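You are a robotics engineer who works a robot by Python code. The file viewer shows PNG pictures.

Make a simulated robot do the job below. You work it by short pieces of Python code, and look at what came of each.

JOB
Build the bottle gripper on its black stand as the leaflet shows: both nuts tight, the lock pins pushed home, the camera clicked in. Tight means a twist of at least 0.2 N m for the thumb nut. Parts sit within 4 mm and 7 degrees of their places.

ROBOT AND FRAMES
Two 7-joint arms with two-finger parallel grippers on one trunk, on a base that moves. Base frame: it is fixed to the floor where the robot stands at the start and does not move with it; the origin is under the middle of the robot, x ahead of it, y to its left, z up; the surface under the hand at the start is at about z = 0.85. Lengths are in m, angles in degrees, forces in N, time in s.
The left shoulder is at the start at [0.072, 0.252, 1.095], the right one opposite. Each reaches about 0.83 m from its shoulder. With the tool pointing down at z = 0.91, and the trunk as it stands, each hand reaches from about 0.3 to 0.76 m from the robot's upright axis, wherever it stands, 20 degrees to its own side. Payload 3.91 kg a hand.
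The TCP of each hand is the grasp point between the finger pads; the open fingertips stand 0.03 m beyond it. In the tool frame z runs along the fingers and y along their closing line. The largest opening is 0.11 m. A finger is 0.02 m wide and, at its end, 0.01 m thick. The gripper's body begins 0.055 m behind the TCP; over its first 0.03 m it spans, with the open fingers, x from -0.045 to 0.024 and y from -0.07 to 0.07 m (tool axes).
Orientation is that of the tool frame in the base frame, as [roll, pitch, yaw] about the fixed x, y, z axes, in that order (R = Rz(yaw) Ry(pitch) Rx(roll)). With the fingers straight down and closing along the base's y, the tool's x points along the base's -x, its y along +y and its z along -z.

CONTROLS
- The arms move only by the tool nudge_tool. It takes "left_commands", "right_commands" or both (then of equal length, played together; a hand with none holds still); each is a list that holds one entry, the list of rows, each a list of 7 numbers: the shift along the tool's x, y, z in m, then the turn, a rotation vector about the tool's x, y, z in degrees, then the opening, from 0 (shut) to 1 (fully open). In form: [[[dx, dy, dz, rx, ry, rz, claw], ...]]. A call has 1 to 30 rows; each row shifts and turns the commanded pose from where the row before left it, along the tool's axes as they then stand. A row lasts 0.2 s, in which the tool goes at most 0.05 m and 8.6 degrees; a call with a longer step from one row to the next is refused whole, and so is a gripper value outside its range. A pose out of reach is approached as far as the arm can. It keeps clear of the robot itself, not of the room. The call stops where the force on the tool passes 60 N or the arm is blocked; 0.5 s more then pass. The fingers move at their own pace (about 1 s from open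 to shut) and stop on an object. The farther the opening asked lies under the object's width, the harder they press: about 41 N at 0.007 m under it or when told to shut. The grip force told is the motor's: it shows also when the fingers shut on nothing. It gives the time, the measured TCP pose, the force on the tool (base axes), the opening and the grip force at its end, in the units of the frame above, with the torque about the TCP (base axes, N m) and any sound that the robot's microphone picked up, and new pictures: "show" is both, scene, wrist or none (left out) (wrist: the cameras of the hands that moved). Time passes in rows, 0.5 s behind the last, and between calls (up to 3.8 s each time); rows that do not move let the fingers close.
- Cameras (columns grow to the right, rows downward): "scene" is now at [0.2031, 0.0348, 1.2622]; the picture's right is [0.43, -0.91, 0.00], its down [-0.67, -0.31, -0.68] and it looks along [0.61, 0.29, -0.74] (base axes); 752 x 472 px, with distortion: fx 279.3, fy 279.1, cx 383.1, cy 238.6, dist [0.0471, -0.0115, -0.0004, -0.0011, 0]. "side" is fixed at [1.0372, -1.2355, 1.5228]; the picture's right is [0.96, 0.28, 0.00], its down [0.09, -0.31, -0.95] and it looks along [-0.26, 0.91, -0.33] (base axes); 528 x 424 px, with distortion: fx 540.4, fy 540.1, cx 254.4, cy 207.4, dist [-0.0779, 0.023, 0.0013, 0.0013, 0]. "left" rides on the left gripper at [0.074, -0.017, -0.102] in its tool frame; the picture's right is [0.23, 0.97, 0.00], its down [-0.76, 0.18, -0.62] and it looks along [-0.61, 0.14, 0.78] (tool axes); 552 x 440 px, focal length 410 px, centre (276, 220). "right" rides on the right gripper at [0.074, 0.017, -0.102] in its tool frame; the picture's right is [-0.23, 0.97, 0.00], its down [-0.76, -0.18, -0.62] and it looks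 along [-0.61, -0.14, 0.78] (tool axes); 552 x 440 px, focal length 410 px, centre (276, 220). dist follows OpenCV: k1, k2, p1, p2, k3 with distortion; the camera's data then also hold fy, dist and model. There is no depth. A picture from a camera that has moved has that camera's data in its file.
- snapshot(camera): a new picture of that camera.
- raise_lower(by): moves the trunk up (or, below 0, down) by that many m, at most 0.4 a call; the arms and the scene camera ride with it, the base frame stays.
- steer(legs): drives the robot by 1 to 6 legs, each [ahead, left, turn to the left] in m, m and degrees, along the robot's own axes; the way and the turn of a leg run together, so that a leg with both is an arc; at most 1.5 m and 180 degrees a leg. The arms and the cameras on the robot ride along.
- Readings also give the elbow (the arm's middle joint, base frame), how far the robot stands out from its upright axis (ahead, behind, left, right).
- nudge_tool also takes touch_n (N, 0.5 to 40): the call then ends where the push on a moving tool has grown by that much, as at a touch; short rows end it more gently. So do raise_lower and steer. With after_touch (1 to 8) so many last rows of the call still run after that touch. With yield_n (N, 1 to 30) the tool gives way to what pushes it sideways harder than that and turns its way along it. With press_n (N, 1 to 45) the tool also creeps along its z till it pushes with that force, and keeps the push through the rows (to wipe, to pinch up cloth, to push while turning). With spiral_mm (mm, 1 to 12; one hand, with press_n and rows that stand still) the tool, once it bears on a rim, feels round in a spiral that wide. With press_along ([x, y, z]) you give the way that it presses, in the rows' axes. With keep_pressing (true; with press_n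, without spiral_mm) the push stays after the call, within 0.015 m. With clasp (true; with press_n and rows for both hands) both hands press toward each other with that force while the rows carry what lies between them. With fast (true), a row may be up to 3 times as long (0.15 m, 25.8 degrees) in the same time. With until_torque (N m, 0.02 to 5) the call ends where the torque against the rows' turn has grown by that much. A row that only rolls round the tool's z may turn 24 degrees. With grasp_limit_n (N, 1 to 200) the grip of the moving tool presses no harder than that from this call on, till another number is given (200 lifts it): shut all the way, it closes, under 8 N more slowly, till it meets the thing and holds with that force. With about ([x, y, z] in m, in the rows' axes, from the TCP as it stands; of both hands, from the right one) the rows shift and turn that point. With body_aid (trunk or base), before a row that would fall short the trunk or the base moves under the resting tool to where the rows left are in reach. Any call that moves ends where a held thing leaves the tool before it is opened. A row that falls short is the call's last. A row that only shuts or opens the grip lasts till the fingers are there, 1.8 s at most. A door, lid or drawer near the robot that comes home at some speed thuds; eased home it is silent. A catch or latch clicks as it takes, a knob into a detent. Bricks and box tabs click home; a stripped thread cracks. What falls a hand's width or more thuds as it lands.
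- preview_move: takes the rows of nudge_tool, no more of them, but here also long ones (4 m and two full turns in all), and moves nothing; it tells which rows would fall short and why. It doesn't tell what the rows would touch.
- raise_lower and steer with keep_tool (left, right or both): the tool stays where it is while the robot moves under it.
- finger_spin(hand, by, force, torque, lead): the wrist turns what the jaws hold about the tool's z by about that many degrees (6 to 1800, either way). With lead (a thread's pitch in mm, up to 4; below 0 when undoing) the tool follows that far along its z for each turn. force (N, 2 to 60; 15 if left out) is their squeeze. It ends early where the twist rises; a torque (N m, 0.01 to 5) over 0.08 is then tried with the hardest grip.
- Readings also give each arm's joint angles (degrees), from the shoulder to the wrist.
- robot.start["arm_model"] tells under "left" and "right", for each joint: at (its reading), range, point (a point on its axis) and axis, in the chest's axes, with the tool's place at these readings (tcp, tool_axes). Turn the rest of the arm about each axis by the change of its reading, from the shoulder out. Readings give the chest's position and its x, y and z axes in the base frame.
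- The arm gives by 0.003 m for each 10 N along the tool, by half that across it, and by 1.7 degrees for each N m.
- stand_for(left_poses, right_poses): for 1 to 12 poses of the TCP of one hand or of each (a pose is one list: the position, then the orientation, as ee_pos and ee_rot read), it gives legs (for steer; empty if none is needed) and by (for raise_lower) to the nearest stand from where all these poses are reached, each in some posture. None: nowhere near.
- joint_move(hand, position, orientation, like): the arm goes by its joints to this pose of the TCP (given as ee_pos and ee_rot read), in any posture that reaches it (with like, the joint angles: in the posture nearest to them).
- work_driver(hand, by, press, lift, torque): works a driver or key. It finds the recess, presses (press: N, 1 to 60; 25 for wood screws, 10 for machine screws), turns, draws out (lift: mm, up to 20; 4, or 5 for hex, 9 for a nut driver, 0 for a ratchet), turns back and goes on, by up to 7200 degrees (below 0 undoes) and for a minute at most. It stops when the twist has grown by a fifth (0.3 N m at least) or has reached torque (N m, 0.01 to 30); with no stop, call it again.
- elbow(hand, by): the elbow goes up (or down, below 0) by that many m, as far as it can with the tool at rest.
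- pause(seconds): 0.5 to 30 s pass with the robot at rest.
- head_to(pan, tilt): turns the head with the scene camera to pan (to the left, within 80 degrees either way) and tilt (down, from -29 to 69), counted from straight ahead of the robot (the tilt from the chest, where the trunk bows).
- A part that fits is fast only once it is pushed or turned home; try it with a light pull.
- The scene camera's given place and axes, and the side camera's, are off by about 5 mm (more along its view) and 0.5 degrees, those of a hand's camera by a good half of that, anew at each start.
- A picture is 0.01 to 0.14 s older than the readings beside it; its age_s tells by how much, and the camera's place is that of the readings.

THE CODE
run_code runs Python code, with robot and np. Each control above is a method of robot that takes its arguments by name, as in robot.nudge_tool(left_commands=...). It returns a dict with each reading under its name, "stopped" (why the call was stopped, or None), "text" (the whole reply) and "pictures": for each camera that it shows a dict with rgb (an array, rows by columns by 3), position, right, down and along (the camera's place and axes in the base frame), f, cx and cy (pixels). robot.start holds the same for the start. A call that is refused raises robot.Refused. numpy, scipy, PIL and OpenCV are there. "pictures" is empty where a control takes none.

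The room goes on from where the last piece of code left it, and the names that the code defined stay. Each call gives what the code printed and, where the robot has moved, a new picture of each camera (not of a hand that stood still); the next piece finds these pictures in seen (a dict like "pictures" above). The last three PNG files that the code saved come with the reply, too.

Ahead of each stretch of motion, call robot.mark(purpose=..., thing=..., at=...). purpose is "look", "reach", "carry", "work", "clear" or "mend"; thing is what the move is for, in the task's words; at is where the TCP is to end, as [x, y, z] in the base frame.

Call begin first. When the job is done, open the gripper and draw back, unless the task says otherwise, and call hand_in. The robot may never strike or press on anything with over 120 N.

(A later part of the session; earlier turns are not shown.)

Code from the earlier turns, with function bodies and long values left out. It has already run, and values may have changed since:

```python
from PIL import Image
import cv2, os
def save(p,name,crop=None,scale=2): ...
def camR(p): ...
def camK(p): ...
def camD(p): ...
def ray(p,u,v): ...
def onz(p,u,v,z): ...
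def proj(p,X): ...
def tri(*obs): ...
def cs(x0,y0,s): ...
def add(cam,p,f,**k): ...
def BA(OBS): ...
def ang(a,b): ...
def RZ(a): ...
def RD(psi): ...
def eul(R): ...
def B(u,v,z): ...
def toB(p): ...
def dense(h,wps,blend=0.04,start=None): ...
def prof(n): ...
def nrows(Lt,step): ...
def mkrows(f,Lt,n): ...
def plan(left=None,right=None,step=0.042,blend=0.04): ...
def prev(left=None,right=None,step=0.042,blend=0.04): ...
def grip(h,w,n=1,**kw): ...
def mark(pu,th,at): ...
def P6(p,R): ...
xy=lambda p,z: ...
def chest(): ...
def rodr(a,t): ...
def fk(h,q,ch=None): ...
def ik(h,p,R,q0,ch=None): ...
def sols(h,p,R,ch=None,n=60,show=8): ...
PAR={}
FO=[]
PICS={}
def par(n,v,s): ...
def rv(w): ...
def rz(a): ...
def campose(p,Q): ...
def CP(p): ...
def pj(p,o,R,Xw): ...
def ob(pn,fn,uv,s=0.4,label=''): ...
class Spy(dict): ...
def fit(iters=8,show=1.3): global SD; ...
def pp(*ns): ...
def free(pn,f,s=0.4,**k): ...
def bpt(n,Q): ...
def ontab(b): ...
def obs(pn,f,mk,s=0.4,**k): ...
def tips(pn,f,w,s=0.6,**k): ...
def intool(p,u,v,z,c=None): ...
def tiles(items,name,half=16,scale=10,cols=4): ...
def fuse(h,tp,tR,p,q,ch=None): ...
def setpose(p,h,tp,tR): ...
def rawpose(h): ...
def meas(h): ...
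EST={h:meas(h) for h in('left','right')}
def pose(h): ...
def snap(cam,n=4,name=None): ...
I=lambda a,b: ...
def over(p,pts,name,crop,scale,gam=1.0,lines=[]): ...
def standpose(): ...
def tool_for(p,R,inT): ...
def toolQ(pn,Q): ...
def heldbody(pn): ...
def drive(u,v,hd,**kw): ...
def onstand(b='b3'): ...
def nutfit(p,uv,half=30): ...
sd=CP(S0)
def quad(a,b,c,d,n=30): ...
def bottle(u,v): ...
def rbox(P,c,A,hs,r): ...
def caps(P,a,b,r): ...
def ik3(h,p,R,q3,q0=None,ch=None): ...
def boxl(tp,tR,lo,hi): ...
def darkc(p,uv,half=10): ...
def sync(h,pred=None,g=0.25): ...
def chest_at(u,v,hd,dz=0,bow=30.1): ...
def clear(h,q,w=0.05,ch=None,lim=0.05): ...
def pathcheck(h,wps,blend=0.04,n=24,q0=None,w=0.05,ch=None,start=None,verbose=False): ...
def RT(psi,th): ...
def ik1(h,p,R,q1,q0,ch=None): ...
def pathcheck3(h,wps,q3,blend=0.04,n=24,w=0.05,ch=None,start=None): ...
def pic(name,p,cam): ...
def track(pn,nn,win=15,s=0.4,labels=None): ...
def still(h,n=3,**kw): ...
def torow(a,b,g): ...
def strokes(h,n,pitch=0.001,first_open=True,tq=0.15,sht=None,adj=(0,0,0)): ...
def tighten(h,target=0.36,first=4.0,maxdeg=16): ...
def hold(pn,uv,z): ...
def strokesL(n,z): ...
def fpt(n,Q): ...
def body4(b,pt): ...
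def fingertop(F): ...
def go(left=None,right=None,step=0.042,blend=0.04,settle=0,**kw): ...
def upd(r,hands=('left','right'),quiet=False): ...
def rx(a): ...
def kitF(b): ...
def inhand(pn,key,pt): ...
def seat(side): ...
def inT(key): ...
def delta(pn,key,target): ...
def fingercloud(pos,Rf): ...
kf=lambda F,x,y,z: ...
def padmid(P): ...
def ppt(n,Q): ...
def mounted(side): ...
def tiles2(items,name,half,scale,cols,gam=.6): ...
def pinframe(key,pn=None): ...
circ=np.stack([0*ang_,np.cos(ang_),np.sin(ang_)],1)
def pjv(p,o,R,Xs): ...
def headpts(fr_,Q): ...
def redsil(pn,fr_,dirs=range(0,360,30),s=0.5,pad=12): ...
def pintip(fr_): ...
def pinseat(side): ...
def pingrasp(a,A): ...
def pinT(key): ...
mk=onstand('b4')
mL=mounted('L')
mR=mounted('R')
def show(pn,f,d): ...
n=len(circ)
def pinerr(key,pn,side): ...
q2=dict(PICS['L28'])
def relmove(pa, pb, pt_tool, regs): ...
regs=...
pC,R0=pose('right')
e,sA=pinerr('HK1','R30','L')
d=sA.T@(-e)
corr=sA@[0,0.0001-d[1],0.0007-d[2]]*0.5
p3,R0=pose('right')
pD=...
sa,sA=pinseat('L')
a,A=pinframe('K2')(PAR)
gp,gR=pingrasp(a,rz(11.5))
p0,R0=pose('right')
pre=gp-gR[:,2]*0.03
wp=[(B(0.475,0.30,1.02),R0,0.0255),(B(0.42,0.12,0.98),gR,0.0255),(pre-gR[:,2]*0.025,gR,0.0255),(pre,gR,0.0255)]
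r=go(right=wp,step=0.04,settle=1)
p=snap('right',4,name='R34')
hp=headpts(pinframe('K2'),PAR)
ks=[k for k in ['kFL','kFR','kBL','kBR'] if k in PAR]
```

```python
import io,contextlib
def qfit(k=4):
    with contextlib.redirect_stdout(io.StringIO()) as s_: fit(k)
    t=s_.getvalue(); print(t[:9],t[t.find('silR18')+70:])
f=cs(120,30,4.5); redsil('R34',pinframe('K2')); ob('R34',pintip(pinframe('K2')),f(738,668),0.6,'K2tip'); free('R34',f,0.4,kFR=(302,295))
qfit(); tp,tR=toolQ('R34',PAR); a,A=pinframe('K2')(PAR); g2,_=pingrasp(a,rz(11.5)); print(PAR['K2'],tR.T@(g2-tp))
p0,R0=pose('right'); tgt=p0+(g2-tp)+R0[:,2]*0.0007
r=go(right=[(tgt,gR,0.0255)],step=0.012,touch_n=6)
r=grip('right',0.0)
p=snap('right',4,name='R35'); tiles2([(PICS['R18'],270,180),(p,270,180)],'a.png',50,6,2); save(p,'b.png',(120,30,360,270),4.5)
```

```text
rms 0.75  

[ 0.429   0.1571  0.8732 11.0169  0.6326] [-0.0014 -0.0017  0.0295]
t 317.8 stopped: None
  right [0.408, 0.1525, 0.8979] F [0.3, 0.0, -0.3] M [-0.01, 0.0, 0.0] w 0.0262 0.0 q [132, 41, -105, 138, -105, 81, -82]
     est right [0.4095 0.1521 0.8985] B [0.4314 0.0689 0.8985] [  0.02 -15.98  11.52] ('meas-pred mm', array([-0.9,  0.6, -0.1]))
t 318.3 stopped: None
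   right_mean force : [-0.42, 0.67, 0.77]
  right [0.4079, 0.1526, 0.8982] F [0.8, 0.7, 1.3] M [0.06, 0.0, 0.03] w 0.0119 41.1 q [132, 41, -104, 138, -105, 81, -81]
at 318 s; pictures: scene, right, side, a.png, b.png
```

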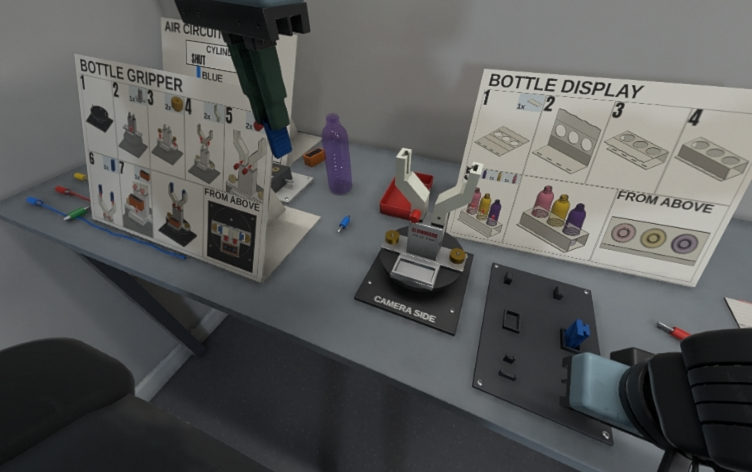

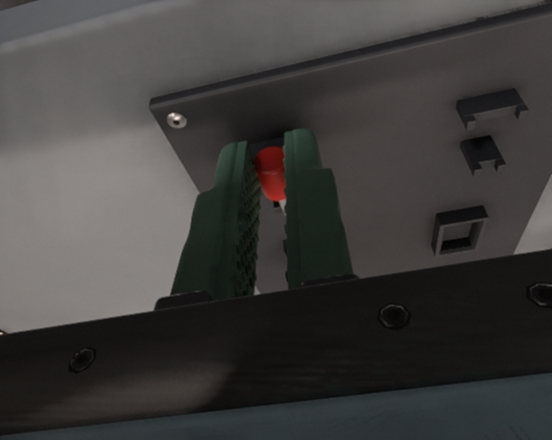

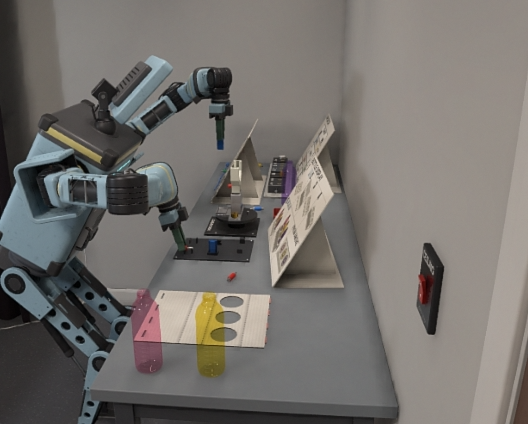

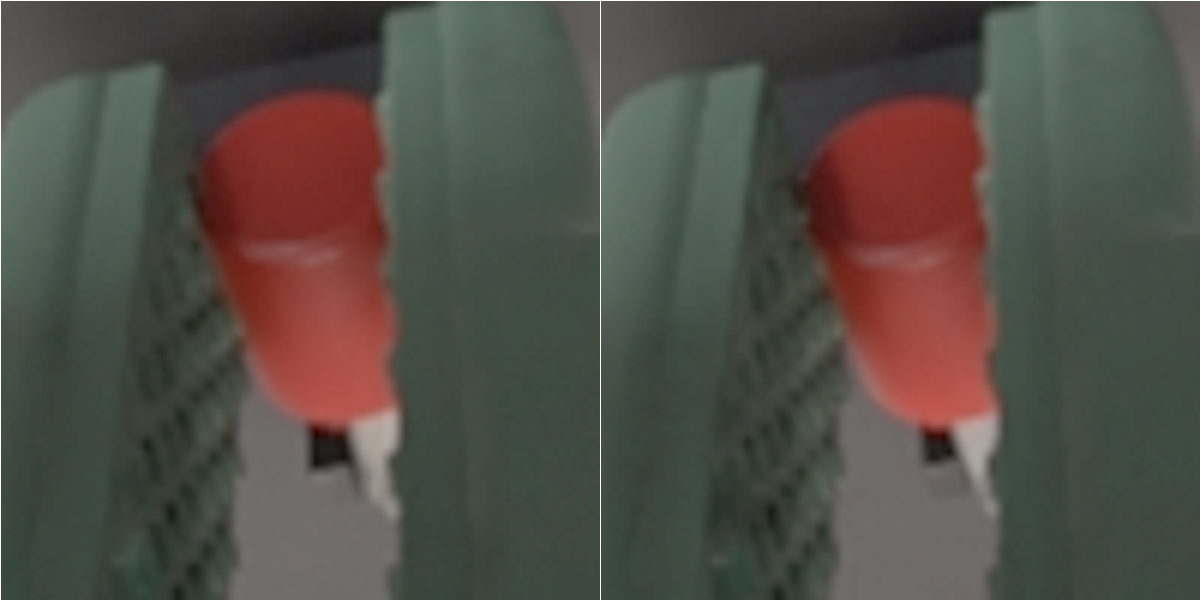

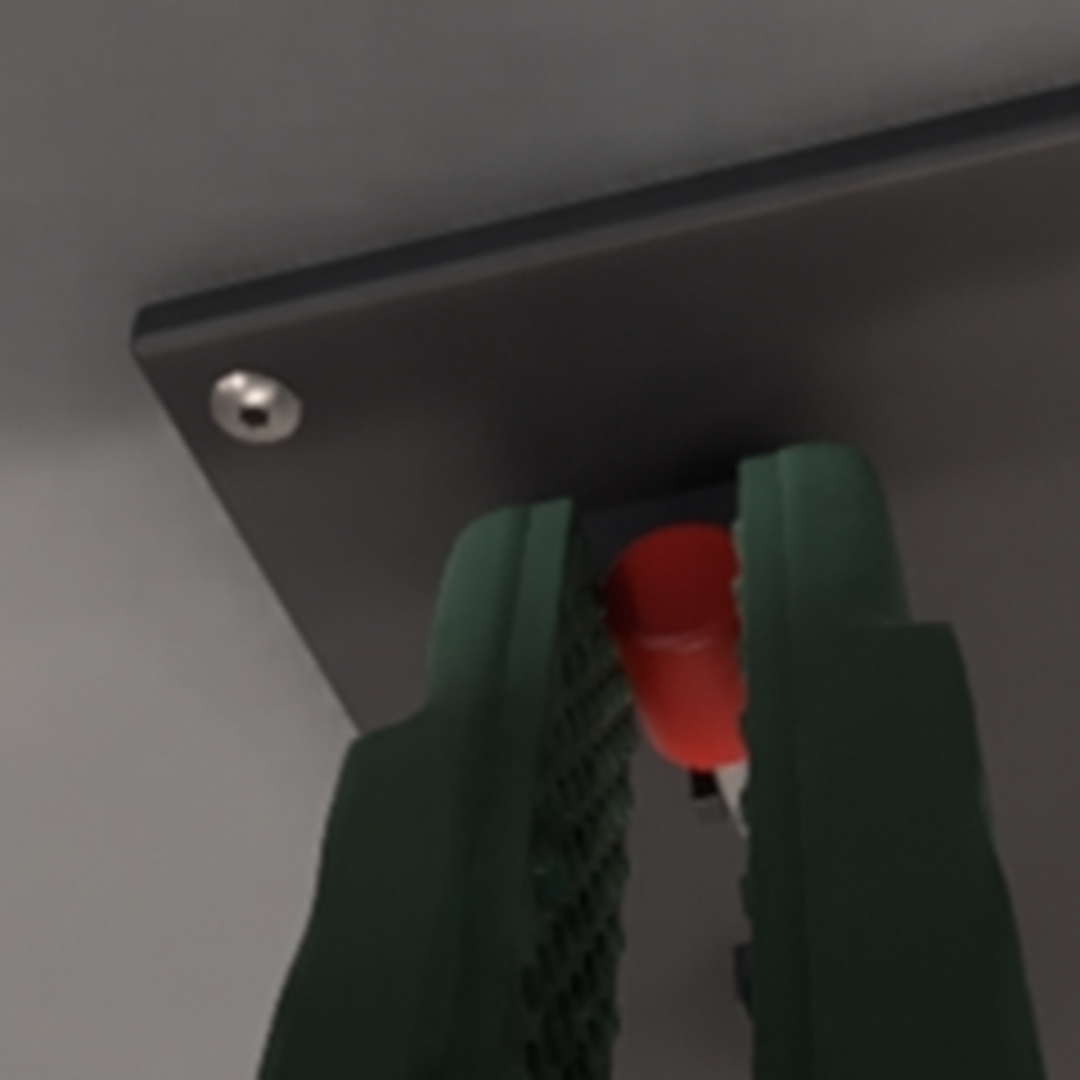

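```python
free('R35',f,0.4,kFR=(255,411)); k=PAR['HK1']
par('HK2',[k[0]-0.0005,0,k[2]+0.0005,0,0],np.array([.002,.0002,.002,0.3,0.7]))
redsil('R35',pinframe('HK2','R35'),dirs=[90,120,150,210,240,270])
ob(None,lambda Q:(pinframe('HK2','R35')(Q)[0]-Q['K2'][:3])*[1,.4,1],[0],0.0006,'same')
qfit(); pp('HK1','HK2')
sa,sA=pinseat('R'); sR,sRR=tool_for(sa+[0,0,0.0005],sA,pinT('HK2')); p0,R0=pose('right'); pre=sR-sA[:,0]*0.0235
wp=[(p0+[0,0,0.05],R0,0),(B(0.45,0.22,1.01),sRR,0),(pre-sA[:,0]*0.04,sRR,0),(pre,sRR,0)]
prev(right=wp)
mark('carry','lock pin (right finger)',sR)
r=go(right=wp,step=0.033,settle=1)
snap('right',4,name='R36'); track('R19','R36',labels=['fFL','fFR','stLt','stRt','sFR','kBL']); qfit(); e,sA=pinerr('HK2','R36','R')
hc=mR('hF')(PAR); t=pintip(pinframe('HK2','R36'))(PAR)
over(PICS['R36'],[t,hc,mR('bFO')(PAR)],'a.png',(245,180,305,240),15,0.6,lines=[hc+(circ*0.0025)@sA.T,t+(circ*0.0025)@sA.T])
over(PICS['R36'],[o[1](PAR) for o in FO if o[0]=='R36'],'b.png',(130,0,440,260),3.5,0.8)
```

```text
rms 0.75  

  HK1 [-0.0119  0.0001  0.0281 -0.1407  0.0777] +- [0.0003 0.0002 0.0006 0.2865 0.8024]
  HK2 [-0.013   0.      0.0293 -0.0227  0.0102] +- [0.0004 0.0002 0.0007 0.2976 0.6936]
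preview 11 every row is in reach
t 321.3 stopped: None
  right [0.451, 0.389, 1.0204] F [0.0, 0.6, 0.6] M [0.01, -0.03, -0.03] w 0.0118 41.0 q [140, 1, -92, 90, -86, 88, -91]
     est right [0.4509 0.3891 1.0209] B [0.5183 0.2932 1.0209] [  0.03 -15.99  11.62] ('meas-pred mm', array([ 1.7, -0.3, -0.1]))
rms 1.0 b , ('R36', 'fFL', [-8.4, 5.0])]

tip-hole (along,left,up) mm [-3.41 -0.86 -0.24] axis [ 1.     -0.0094 -0.0015]
at 321 s; pictures: scene, right, side, a.png, b.png
```

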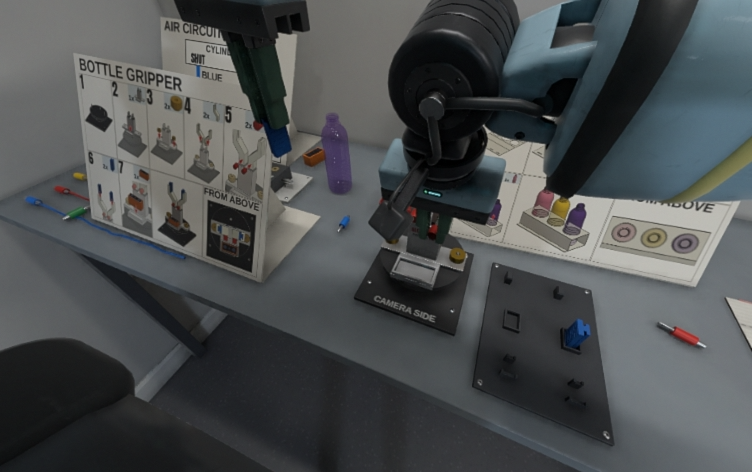

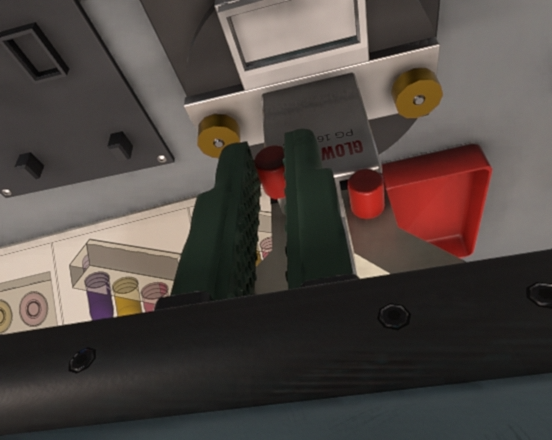

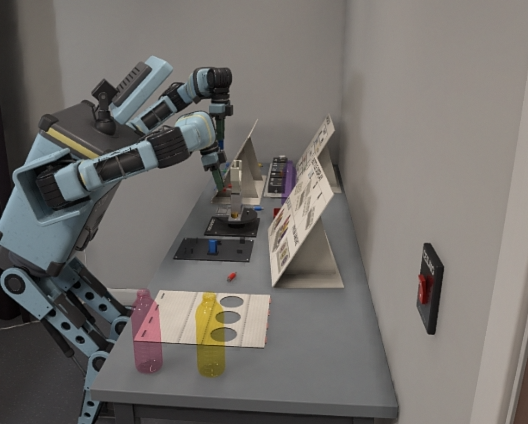

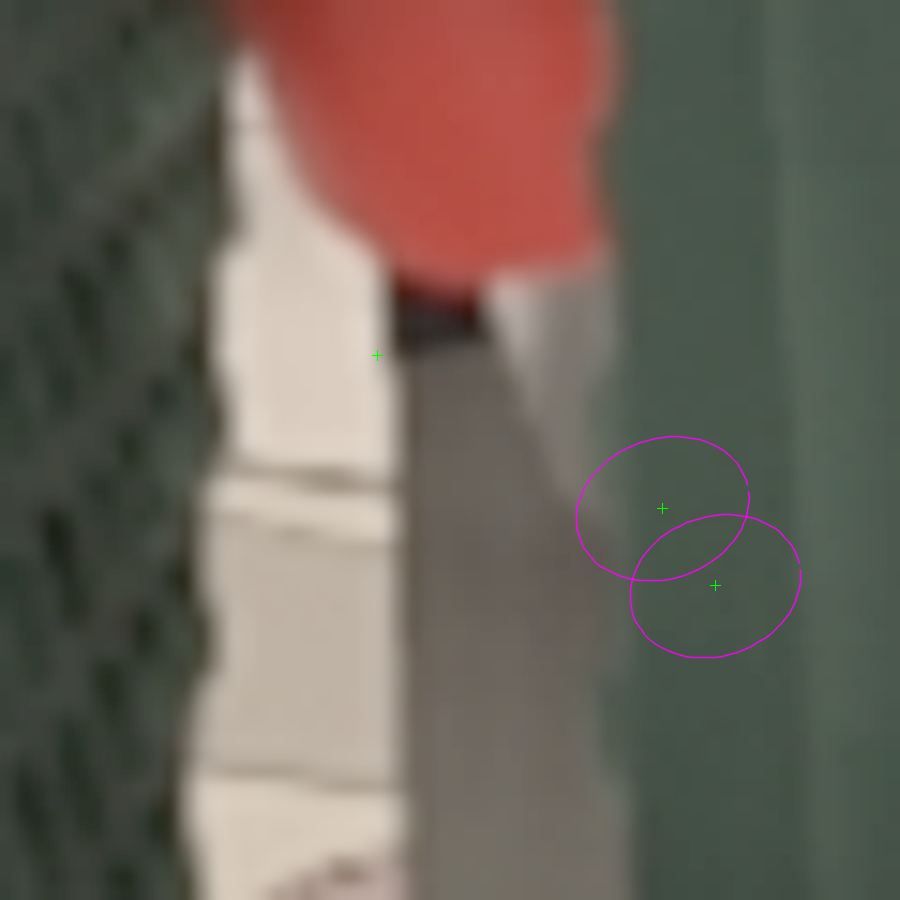

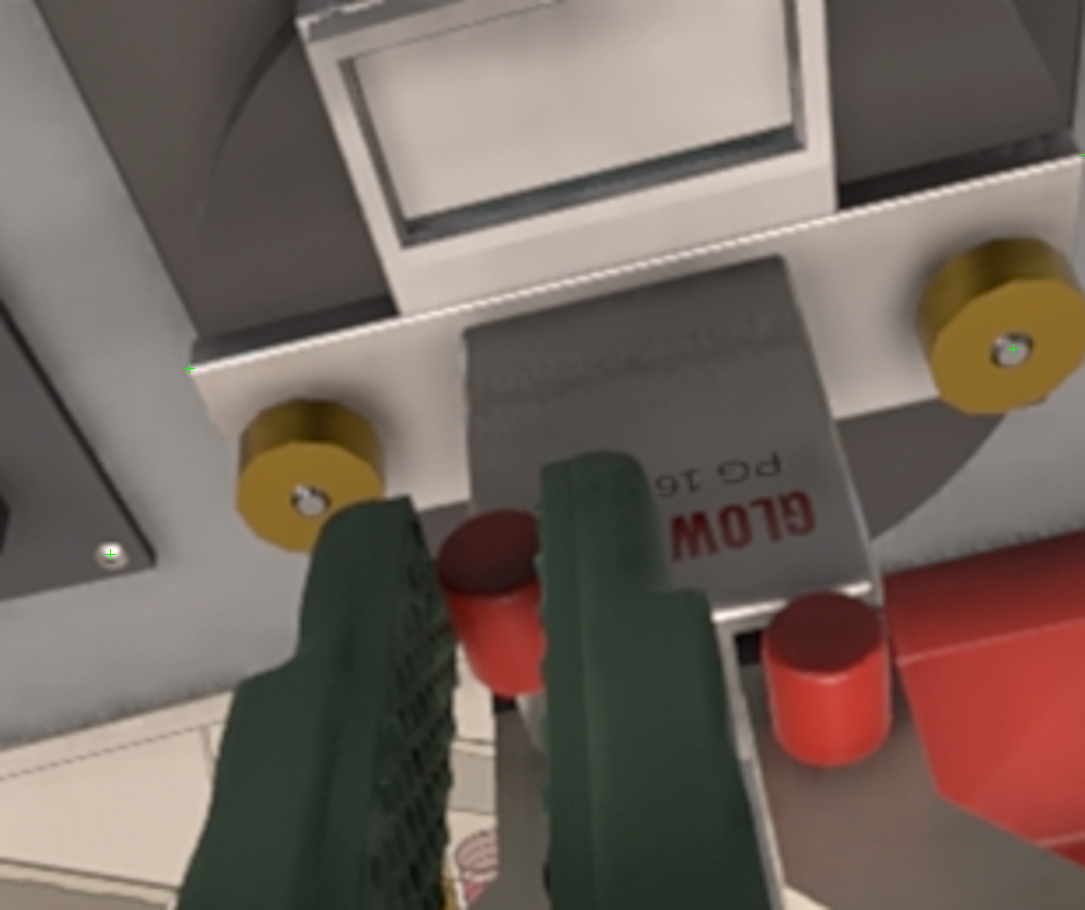

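```python
FO[:]=[o for o in FO if not(o[0]=='R36' and o[4]=='fFL')]
obs('R36',cs(130,0,3.5),mk,0.6,fFL=(1080,157)); obs('R36',cs(245,180,15),mR,0.4,bFO=(400,354))
qfit(); e,sA=pinerr('HK2','R36','R'); pp('MR_','NR36')
T=[]
for pn,key in [('R18','HK1'),('R20','HK1'),('R35','HK2'),('R36','HK2')]:
    fr_=pinframe(key,pn); hp=headpts(fr_,PAR); a,A=fr_(PAR); t=pintip(fr_)(PAR)
    T.append(over(PICS[pn],[t],'a.png',(245,138,300,228),7,0.6,lines=[hp[:n],hp[n:],a+(circ*0.0025)@A.T,t+(circ*0.0025)@A.T]))
Image.fromarray(np.hstack(T)).save('a.png')
s=snap('scene',8); s2=dict(PICS['S20']); s2['rgb']=s['rgb']; over(s2,[t,hc],'b.png',(400,190,470,260),13,0.6,lines=[hp[:n],hp[n:]])
q2['rgb']=snap('left',4)['rgb']; over(q2,[t,hc],'c.png',(0,70,90,160),8,0.7)
```

```text
rms 0.75  )]

tip-hole (along,left,up) mm [-4.   -0.76  0.24] axis [ 1.     -0.0084 -0.0014]
  MR_ [ 0.0003  0.0003  0.0001  0.0034  0.0078 -0.0095] +- [0.0003 0.0002 0.0002 0.0138 0.0134 0.0164]
  NR36 [-0.      0.0001 -0.0003  0.0008 -0.0001  0.0002] +- [0.0003 0.0002 0.0003 0.0011 0.0012 0.0011]
at 321 s; pictures: a.png, b.png, c.png
```

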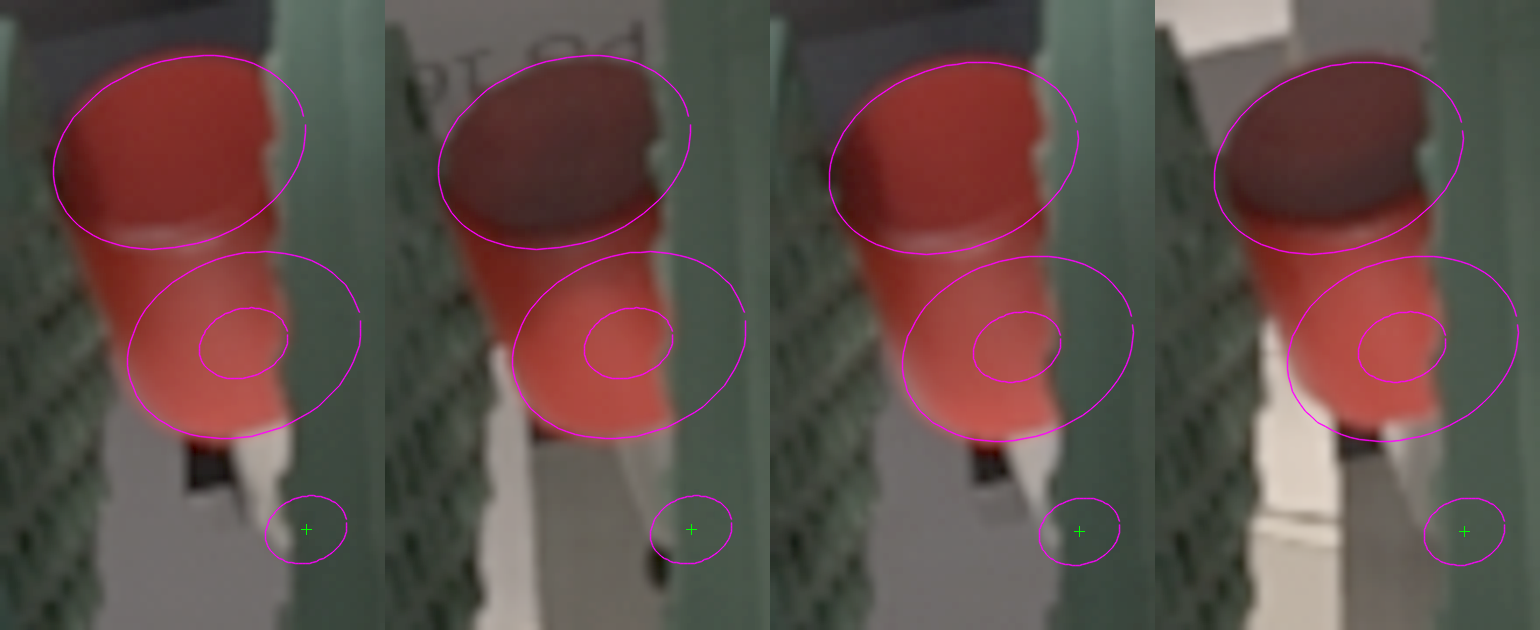

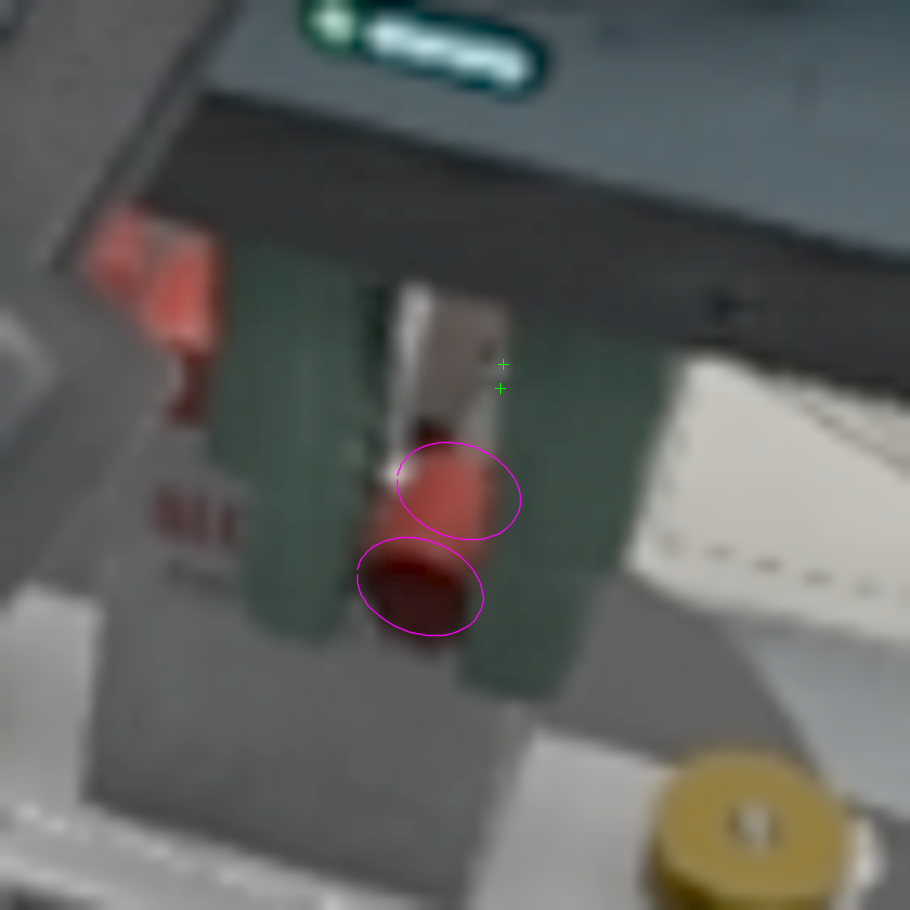

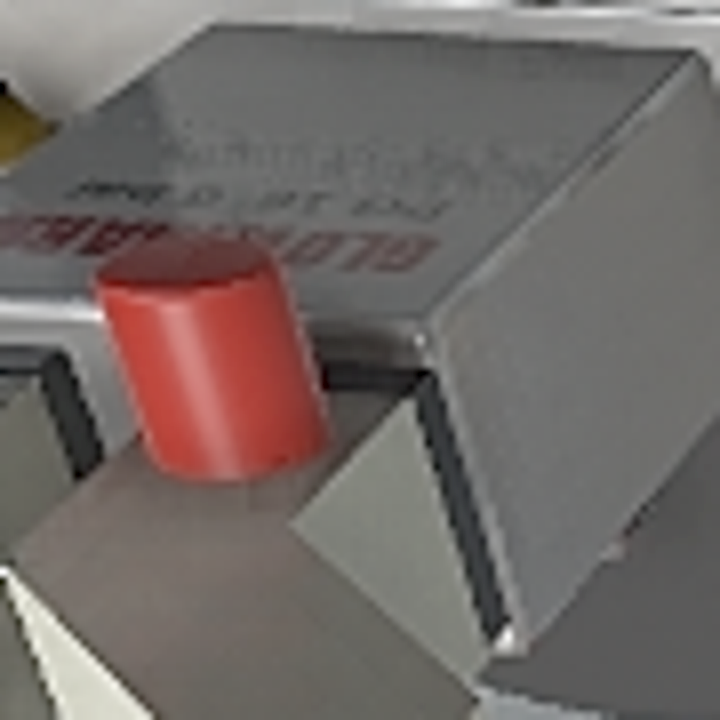

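```python
from scipy.ndimage import map_coordinates
import matplotlib
matplotlib.use('Agg'); import matplotlib.pyplot as plt
fig,ax=plt.subplots(2,1,figsize=(14,9))
dv=np.array([0.26,0.966]); o_=np.array([268.0,140.0]); ts=np.arange(0,70,.25)
for pn in ['R18','R20','R27','R35','R36']:
    im=PICS[pn]['rgb'].astype(float)
    pr=np.mean([[map_coordinates(im[...,c_],[o_[1]+ts*dv[1]-w*dv[0]-.5,o_[0]+ts*dv[0]*0.6+w*dv[1]-.5],order=3) for c_ in (0,1)] for w in np.arange(-2,2.1,.5)],0)
    ax[0].plot(ts,pr[0],label=pn); ax[1].plot(ts,pr[1])
ax[0].legend(); [a_.grid() for a_ in ax]; [a_.set_xticks(range(0,70,2)) for a_ in ax]; plt.tight_layout(); plt.savefig('a.png')
def edges(key,pn,dk):
    Q=dict(PAR); Q[key]=PAR[key]+dk; uv=pjv(PICS[pn],*campose(PICS[pn],Q),headpts(pinframe(key,pn),Q))@dv; return np.array([uv[n:].min(),uv[n:].max(),uv[:n].max()])
for dk in np.diag([.001,.001,.001,1,1])[[0,2,4]]: print(dk,edges('HK2','R36',dk)-edges('HK2','R36',0*dk))
sd=snap('side',16); over(sd,[],'b.png',(205,175,250,205),24,0.7)
```

```text
Traceback (most recent call last):
  File "code103", line 2, in <module>
    import matplotlib
ModuleNotFoundError: No module named 'matplotlib'
at 321 s; pictures: none, as the robot has not moved
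```

```python
dv=np.array([0.26,0.966]); o_=np.array([268.0,140.0]); ts=np.arange(0,70,.25)
cv=np.full((1000,1400,3),255,np.uint8)
for x in range(0,70,2): cv2.line(cv,(x*20,0),(x*20,1000),(220,220,220),1); cv2.putText(cv,str(x),(x*20,510),0,.45,(0,0,0))
for i,(pn,col) in enumerate(zip(['R18','R20','R27','R35','R36'],[(0,0,0),(0,160,0),(0,200,200),(0,0,255),(255,0,0)])):
    im=PICS[pn]['rgb'].astype(float)
    pr=np.mean([[map_coordinates(im[...,c_],[o_[1]+ts*dv[1]-w*dv[0]-.5,o_[0]+ts*dv[0]*0.6+w*dv[1]-.5],order=3) for c_ in (0,1)] for w in np.arange(-2,2.1,.5)],0)
    for j in (0,1): cv2.polylines(cv,[np.int32(np.c_[ts*20,490+500*j-pr[j]*(3,5)[j]])],False,col,1,cv2.LINE_AA)
    cv2.putText(cv,pn,(300,20+20*i),0,.6,col)
Image.fromarray(cv).save('a.png')
def edges(key,pn,dk):
    Q=dict(PAR); Q[key]=PAR[key]+dk; uv=pjv(PICS[pn],*campose(PICS[pn],Q),headpts(pinframe(key,pn),Q))@dv; return np.array([uv[n:].min(),uv[n:].max(),uv[:n].max()])
for dk in np.diag([.001,.001,.001,1,1])[[0,2,4]]: print(dk,edges('HK2','R36',dk)-edges('HK2','R36',0*dk))
sd=snap('side',16); over(sd,[],'b.png',(205,175,250,205),24,0.7)
```

```text
[0.001 0.    0.    0.    0.   ] [-2.4503 -2.475  -2.1668]
[0.    0.    0.001 0.    0.   ] [-1.2409 -1.4497 -1.4761]
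[0. 0. 0. 0. 1.] [0.2901 0.7974 0.1885]
at 321 s; pictures: a.png, b.png
```

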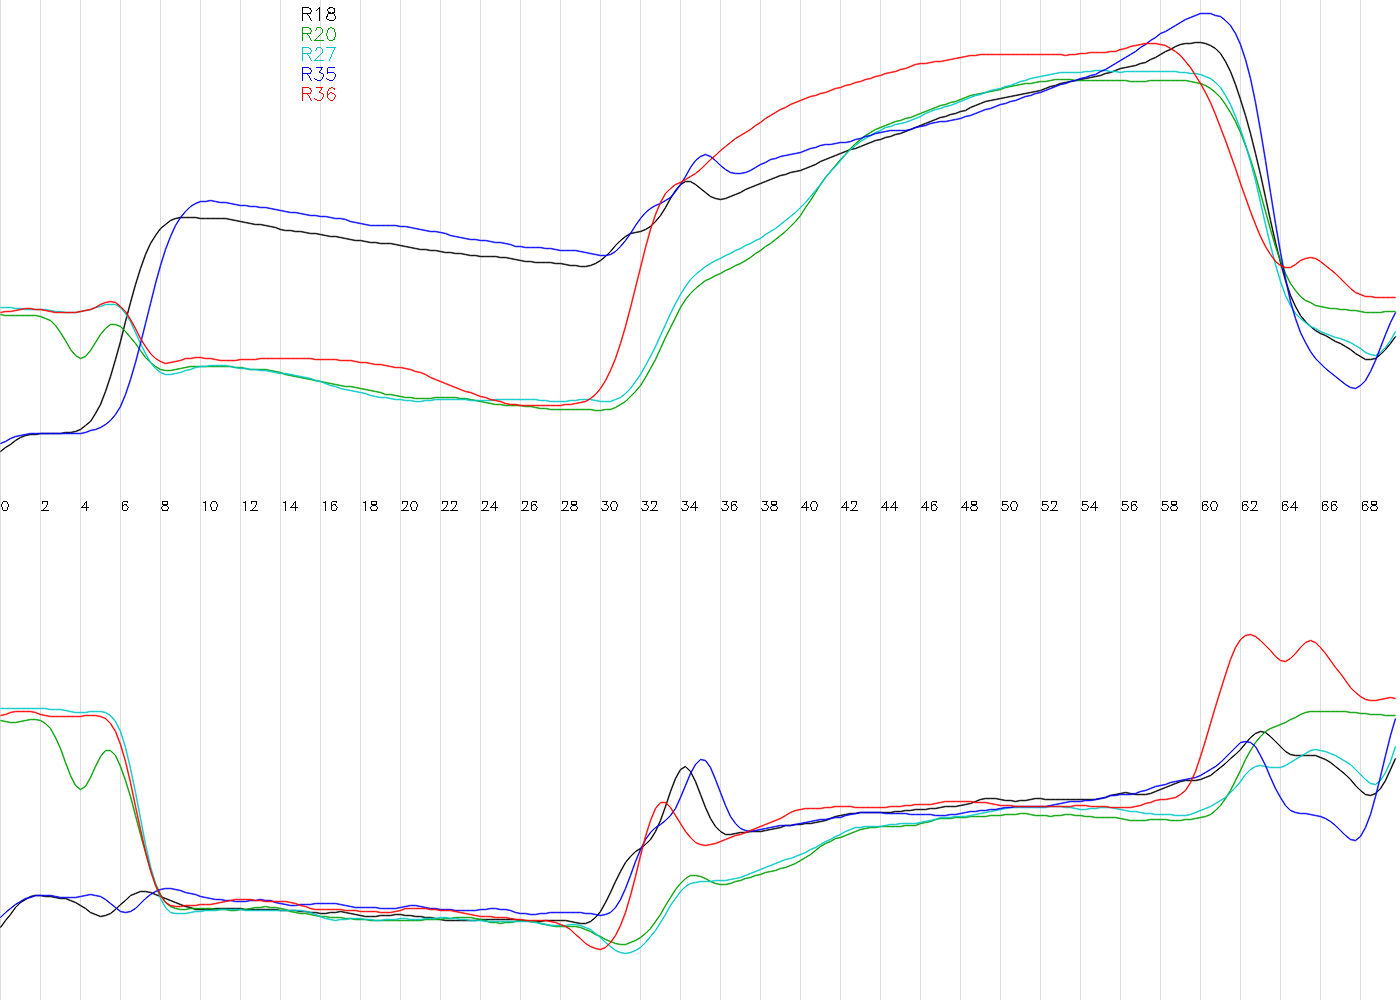

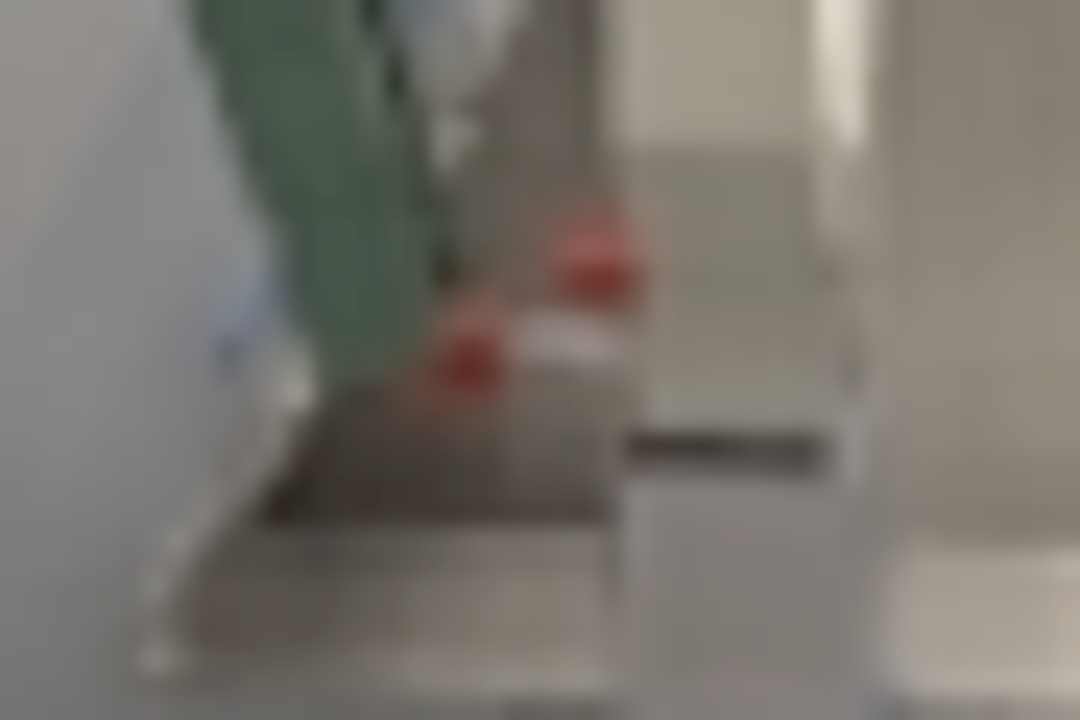

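```python
p0,R0=pose('right'); pA=p0.copy(); m0=meas('right')[0]; c1=p0+sA@[0.0015,0.0009,0.0008]; c2=c1+sA[:,0]*0.021
mark('work','lock pin (right finger)',c2)
r=go(right=[(c1,R0,0),(c2,R0,0)],step=0.0016,blend=0.0005,touch_n=3)
print((sA.T@(meas('right')[0]-m0)*1000).round(1),sA.T@np.array(r['right_ft_force']))
p=snap('right',4,name='R37'); tiles2([(PICS['R36'],270,185),(p,270,185)],'a.png',45,7,2)
```

```text
t 323.0 stopped: stopped in row 6 (right hand): the force on the tool changed by as much as was asked; the commanded pose now lies on the row's line, as far along as the tool got
  right [0.4544, 0.3913, 1.0224] F [-0.6, -0.6, 0.3] M [-0.02, 0.04, 0.05] w 0.0118 41.2 q [140, 1, -92, 89, -86, 88, -92]
     est right [0.4543 0.3905 1.0215] B [0.522  0.2939 1.0215] [  0.13 -15.91  11.25] 
[2.4 1.1 0.7] [-0.7094 -0.4655  0.3   ]
at 323 s; pictures: scene, side, a.png
```

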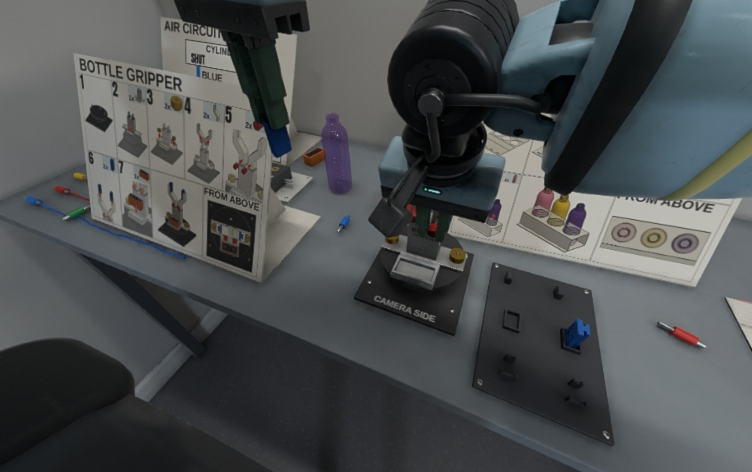

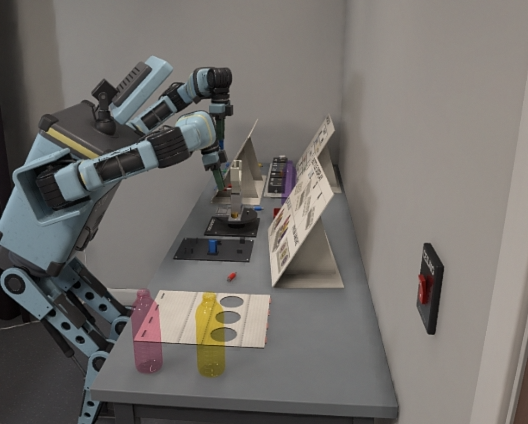

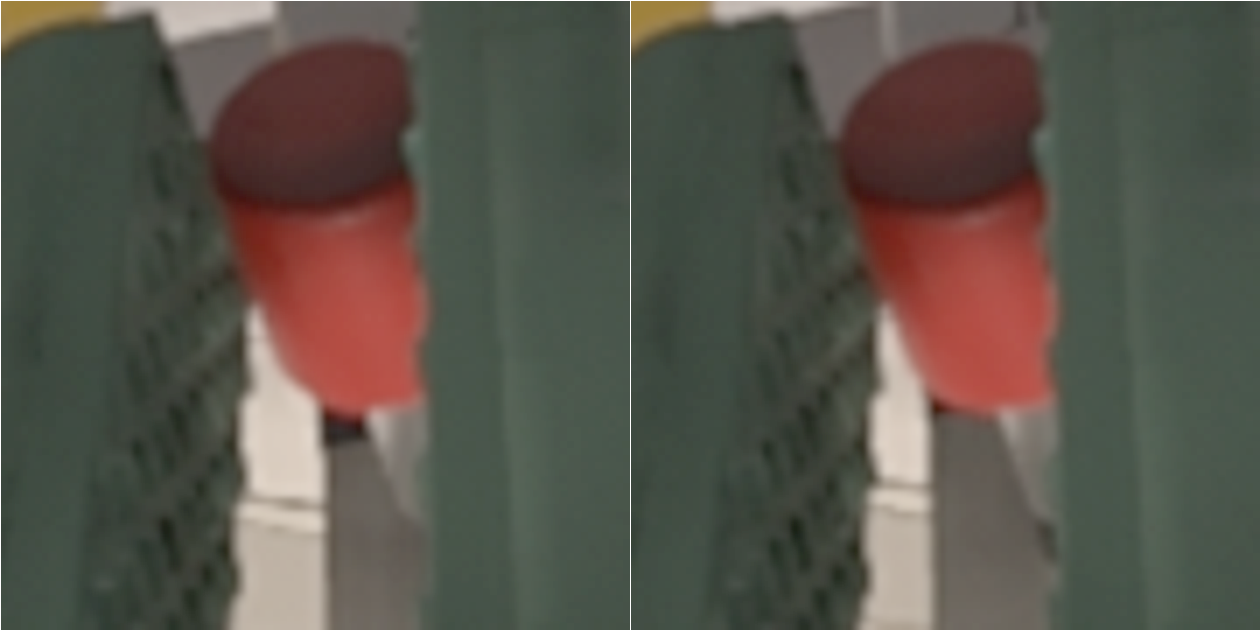

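```python
track('R36','R37',labels=['fFL','fFR','stLt','stRt','sFR','kBL']); qfit(); e,sA=pinerr('HK2','R37','R')
p=snap('right',16); p_=dict(PICS['R37']); p_['rgb']=p['rgb']
hc=mR('hF')(PAR); t=pintip(pinframe('HK2','R37'))(PAR)
def stretch(pp_,lo,hi):
    q_=dict(pp_); q_['rgb']=np.clip((pp_['rgb'].astype(float)-lo)/(hi-lo)*255,0,255).astype(np.uint8); return q_
i1=over(stretch(p_,0,75),[],'a.png',(262,192,298,232),18,1)
i2=over(stretch(p_,0,75),[t,hc],'a.png',(262,192,298,232),18,1,lines=[hc+(circ*0.0028)@sA.T,t+(circ*0.0025)@sA.T])
i3=over(stretch(PICS['R20'],0,75),[mL('hB')(PAR)],'a.png',(262,192,298,232),18,1,lines=[mL('hB')(PAR)+(circ*0.0028)@sA.T])
Image.fromarray(np.hstack([i1,i2,i3])).save('a.png')
s=snap('scene',16); s2=dict(PICS['S20']); s2['rgb']=s['rgb']; i1=over(stretch(s2,0,140),[],'b.png',(423,205,453,245),22,1); i2=over(stretch(s2,0,140),[t,hc],'b.png',(423,205,453,245),22,1); i3=over(stretch(PICS['S20'],0,140),[hc],'b.png',(423,205,453,245),22,1)
Image.fromarray(np.hstack([i1,i2,i3])).save('b.png')
```

```text
rms 0.75  

tip-hole (along,left,up) mm [-1.65  0.49  1.29] axis [ 1.     -0.0079 -0.0016]
at 323 s; pictures: a.png, b.png
```

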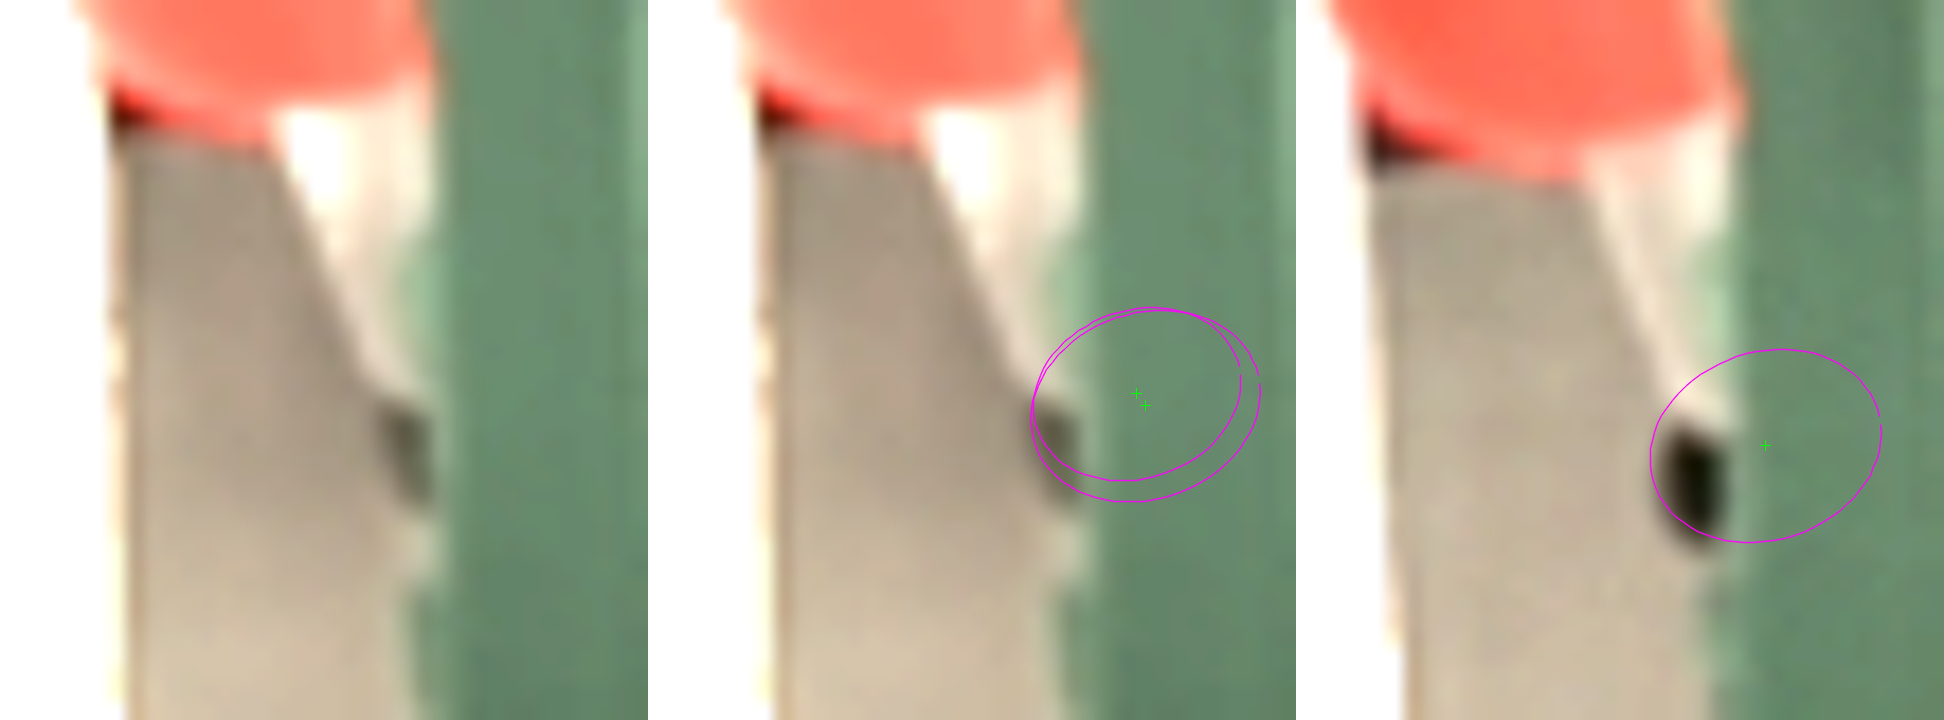

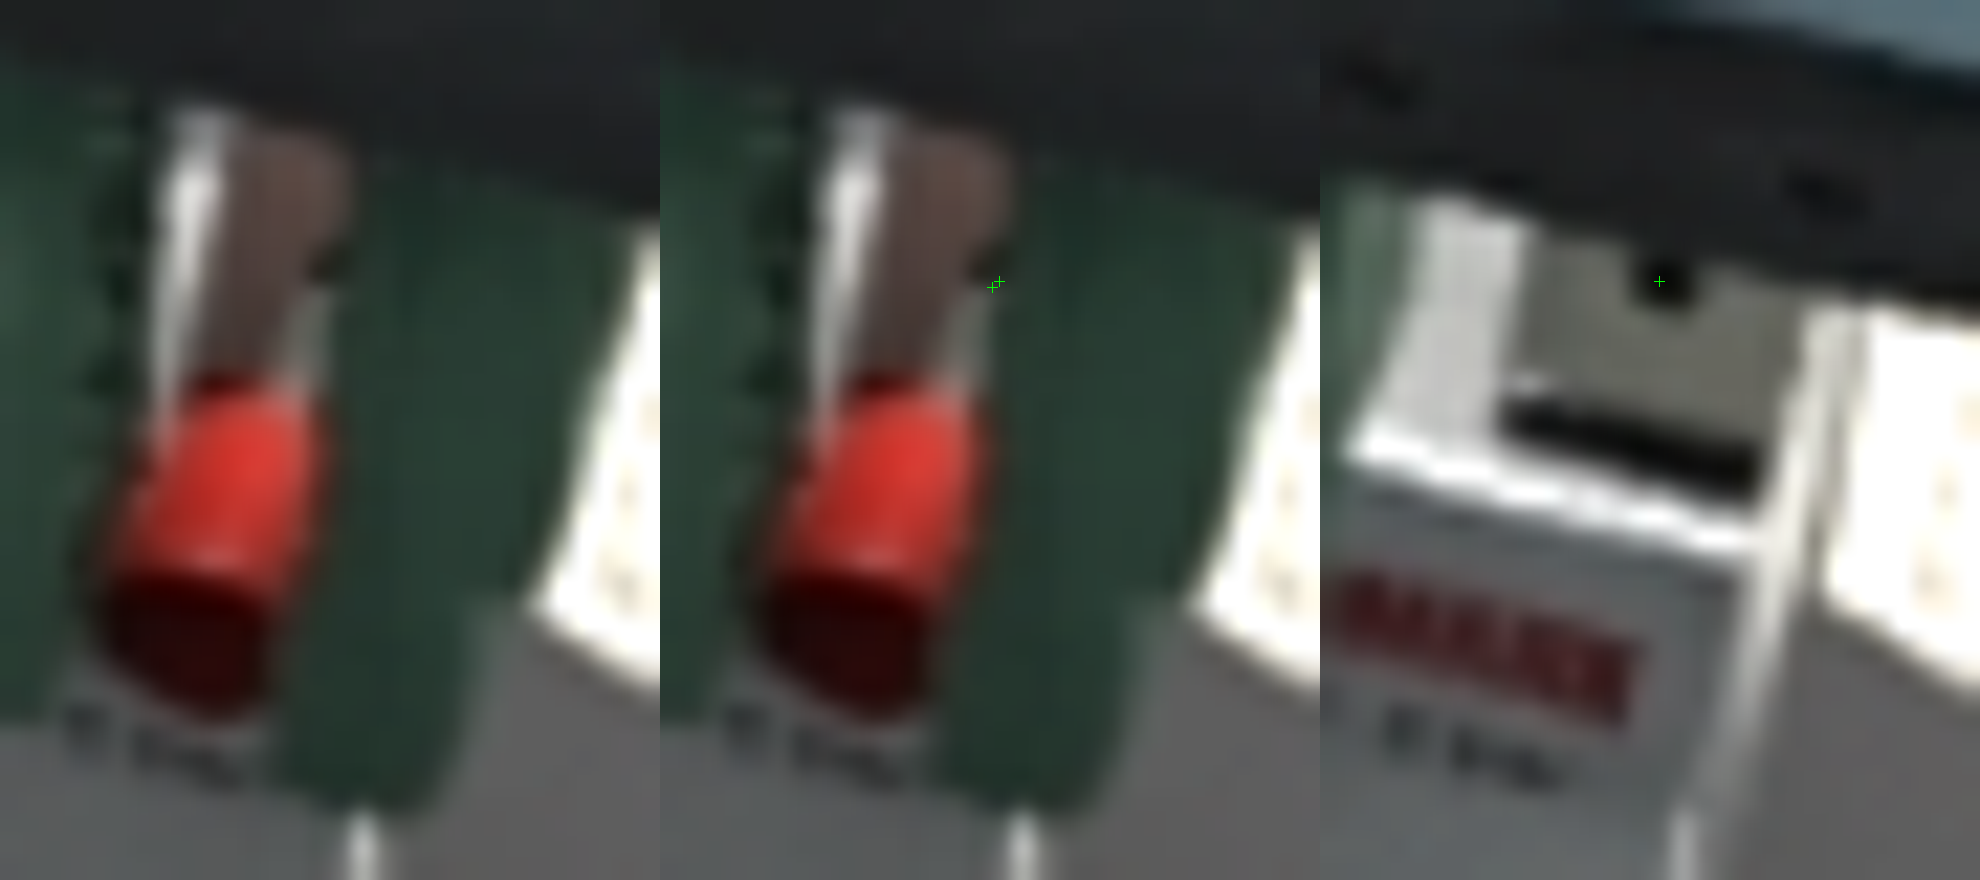

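```python
p0,R0=pose('right'); m0=meas('right')[0]; c1=p0+sA@[-0.0003,0,0.0012]; c2=c1+sA[:,0]*0.019
r=go(right=[(c1,R0,0),(c2,R0,0)],step=0.0014,blend=0.0003,touch_n=3.5)
print((sA.T@(meas('right')[0]-m0)*1000).round(1),sA.T@np.array(r['right_ft_force']))
p=snap('right',8,name='R38'); tiles2([(PICS['R37'],270,185),(p,270,185)],'a.png',45,7,2)
track('R37','R38',labels=['fFL','fFR','stLt','stRt','kBL']); qfit(); e,sA=pinerr('HK2','R38','R')
```

```text
t 326.2 stopped: stopped in row 13 (right hand): the force on the tool changed by as much as was asked; the commanded pose now lies on the row's line, as far along as the tool got
  right [0.4666, 0.394, 1.0223] F [0.9, -0.6, 0.4] M [0.01, -0.04, -0.01] w 0.0118 41.4 q [140, 1, -92, 86, -86, 88, -95]
     est right [0.467  0.3937 1.0229] B [0.5351 0.2946 1.0229] [  0.03 -15.93  11.72] 
[13.1  0.6  1.4] [ 0.7593 -0.7704  0.4   ]
rms 0.75  )]

tip-hole (along,left,up) mm [11.57  0.78  2.81] axis [ 1.     -0.0009 -0.0015]
at 326 s; pictures: scene, right, side, a.png
```

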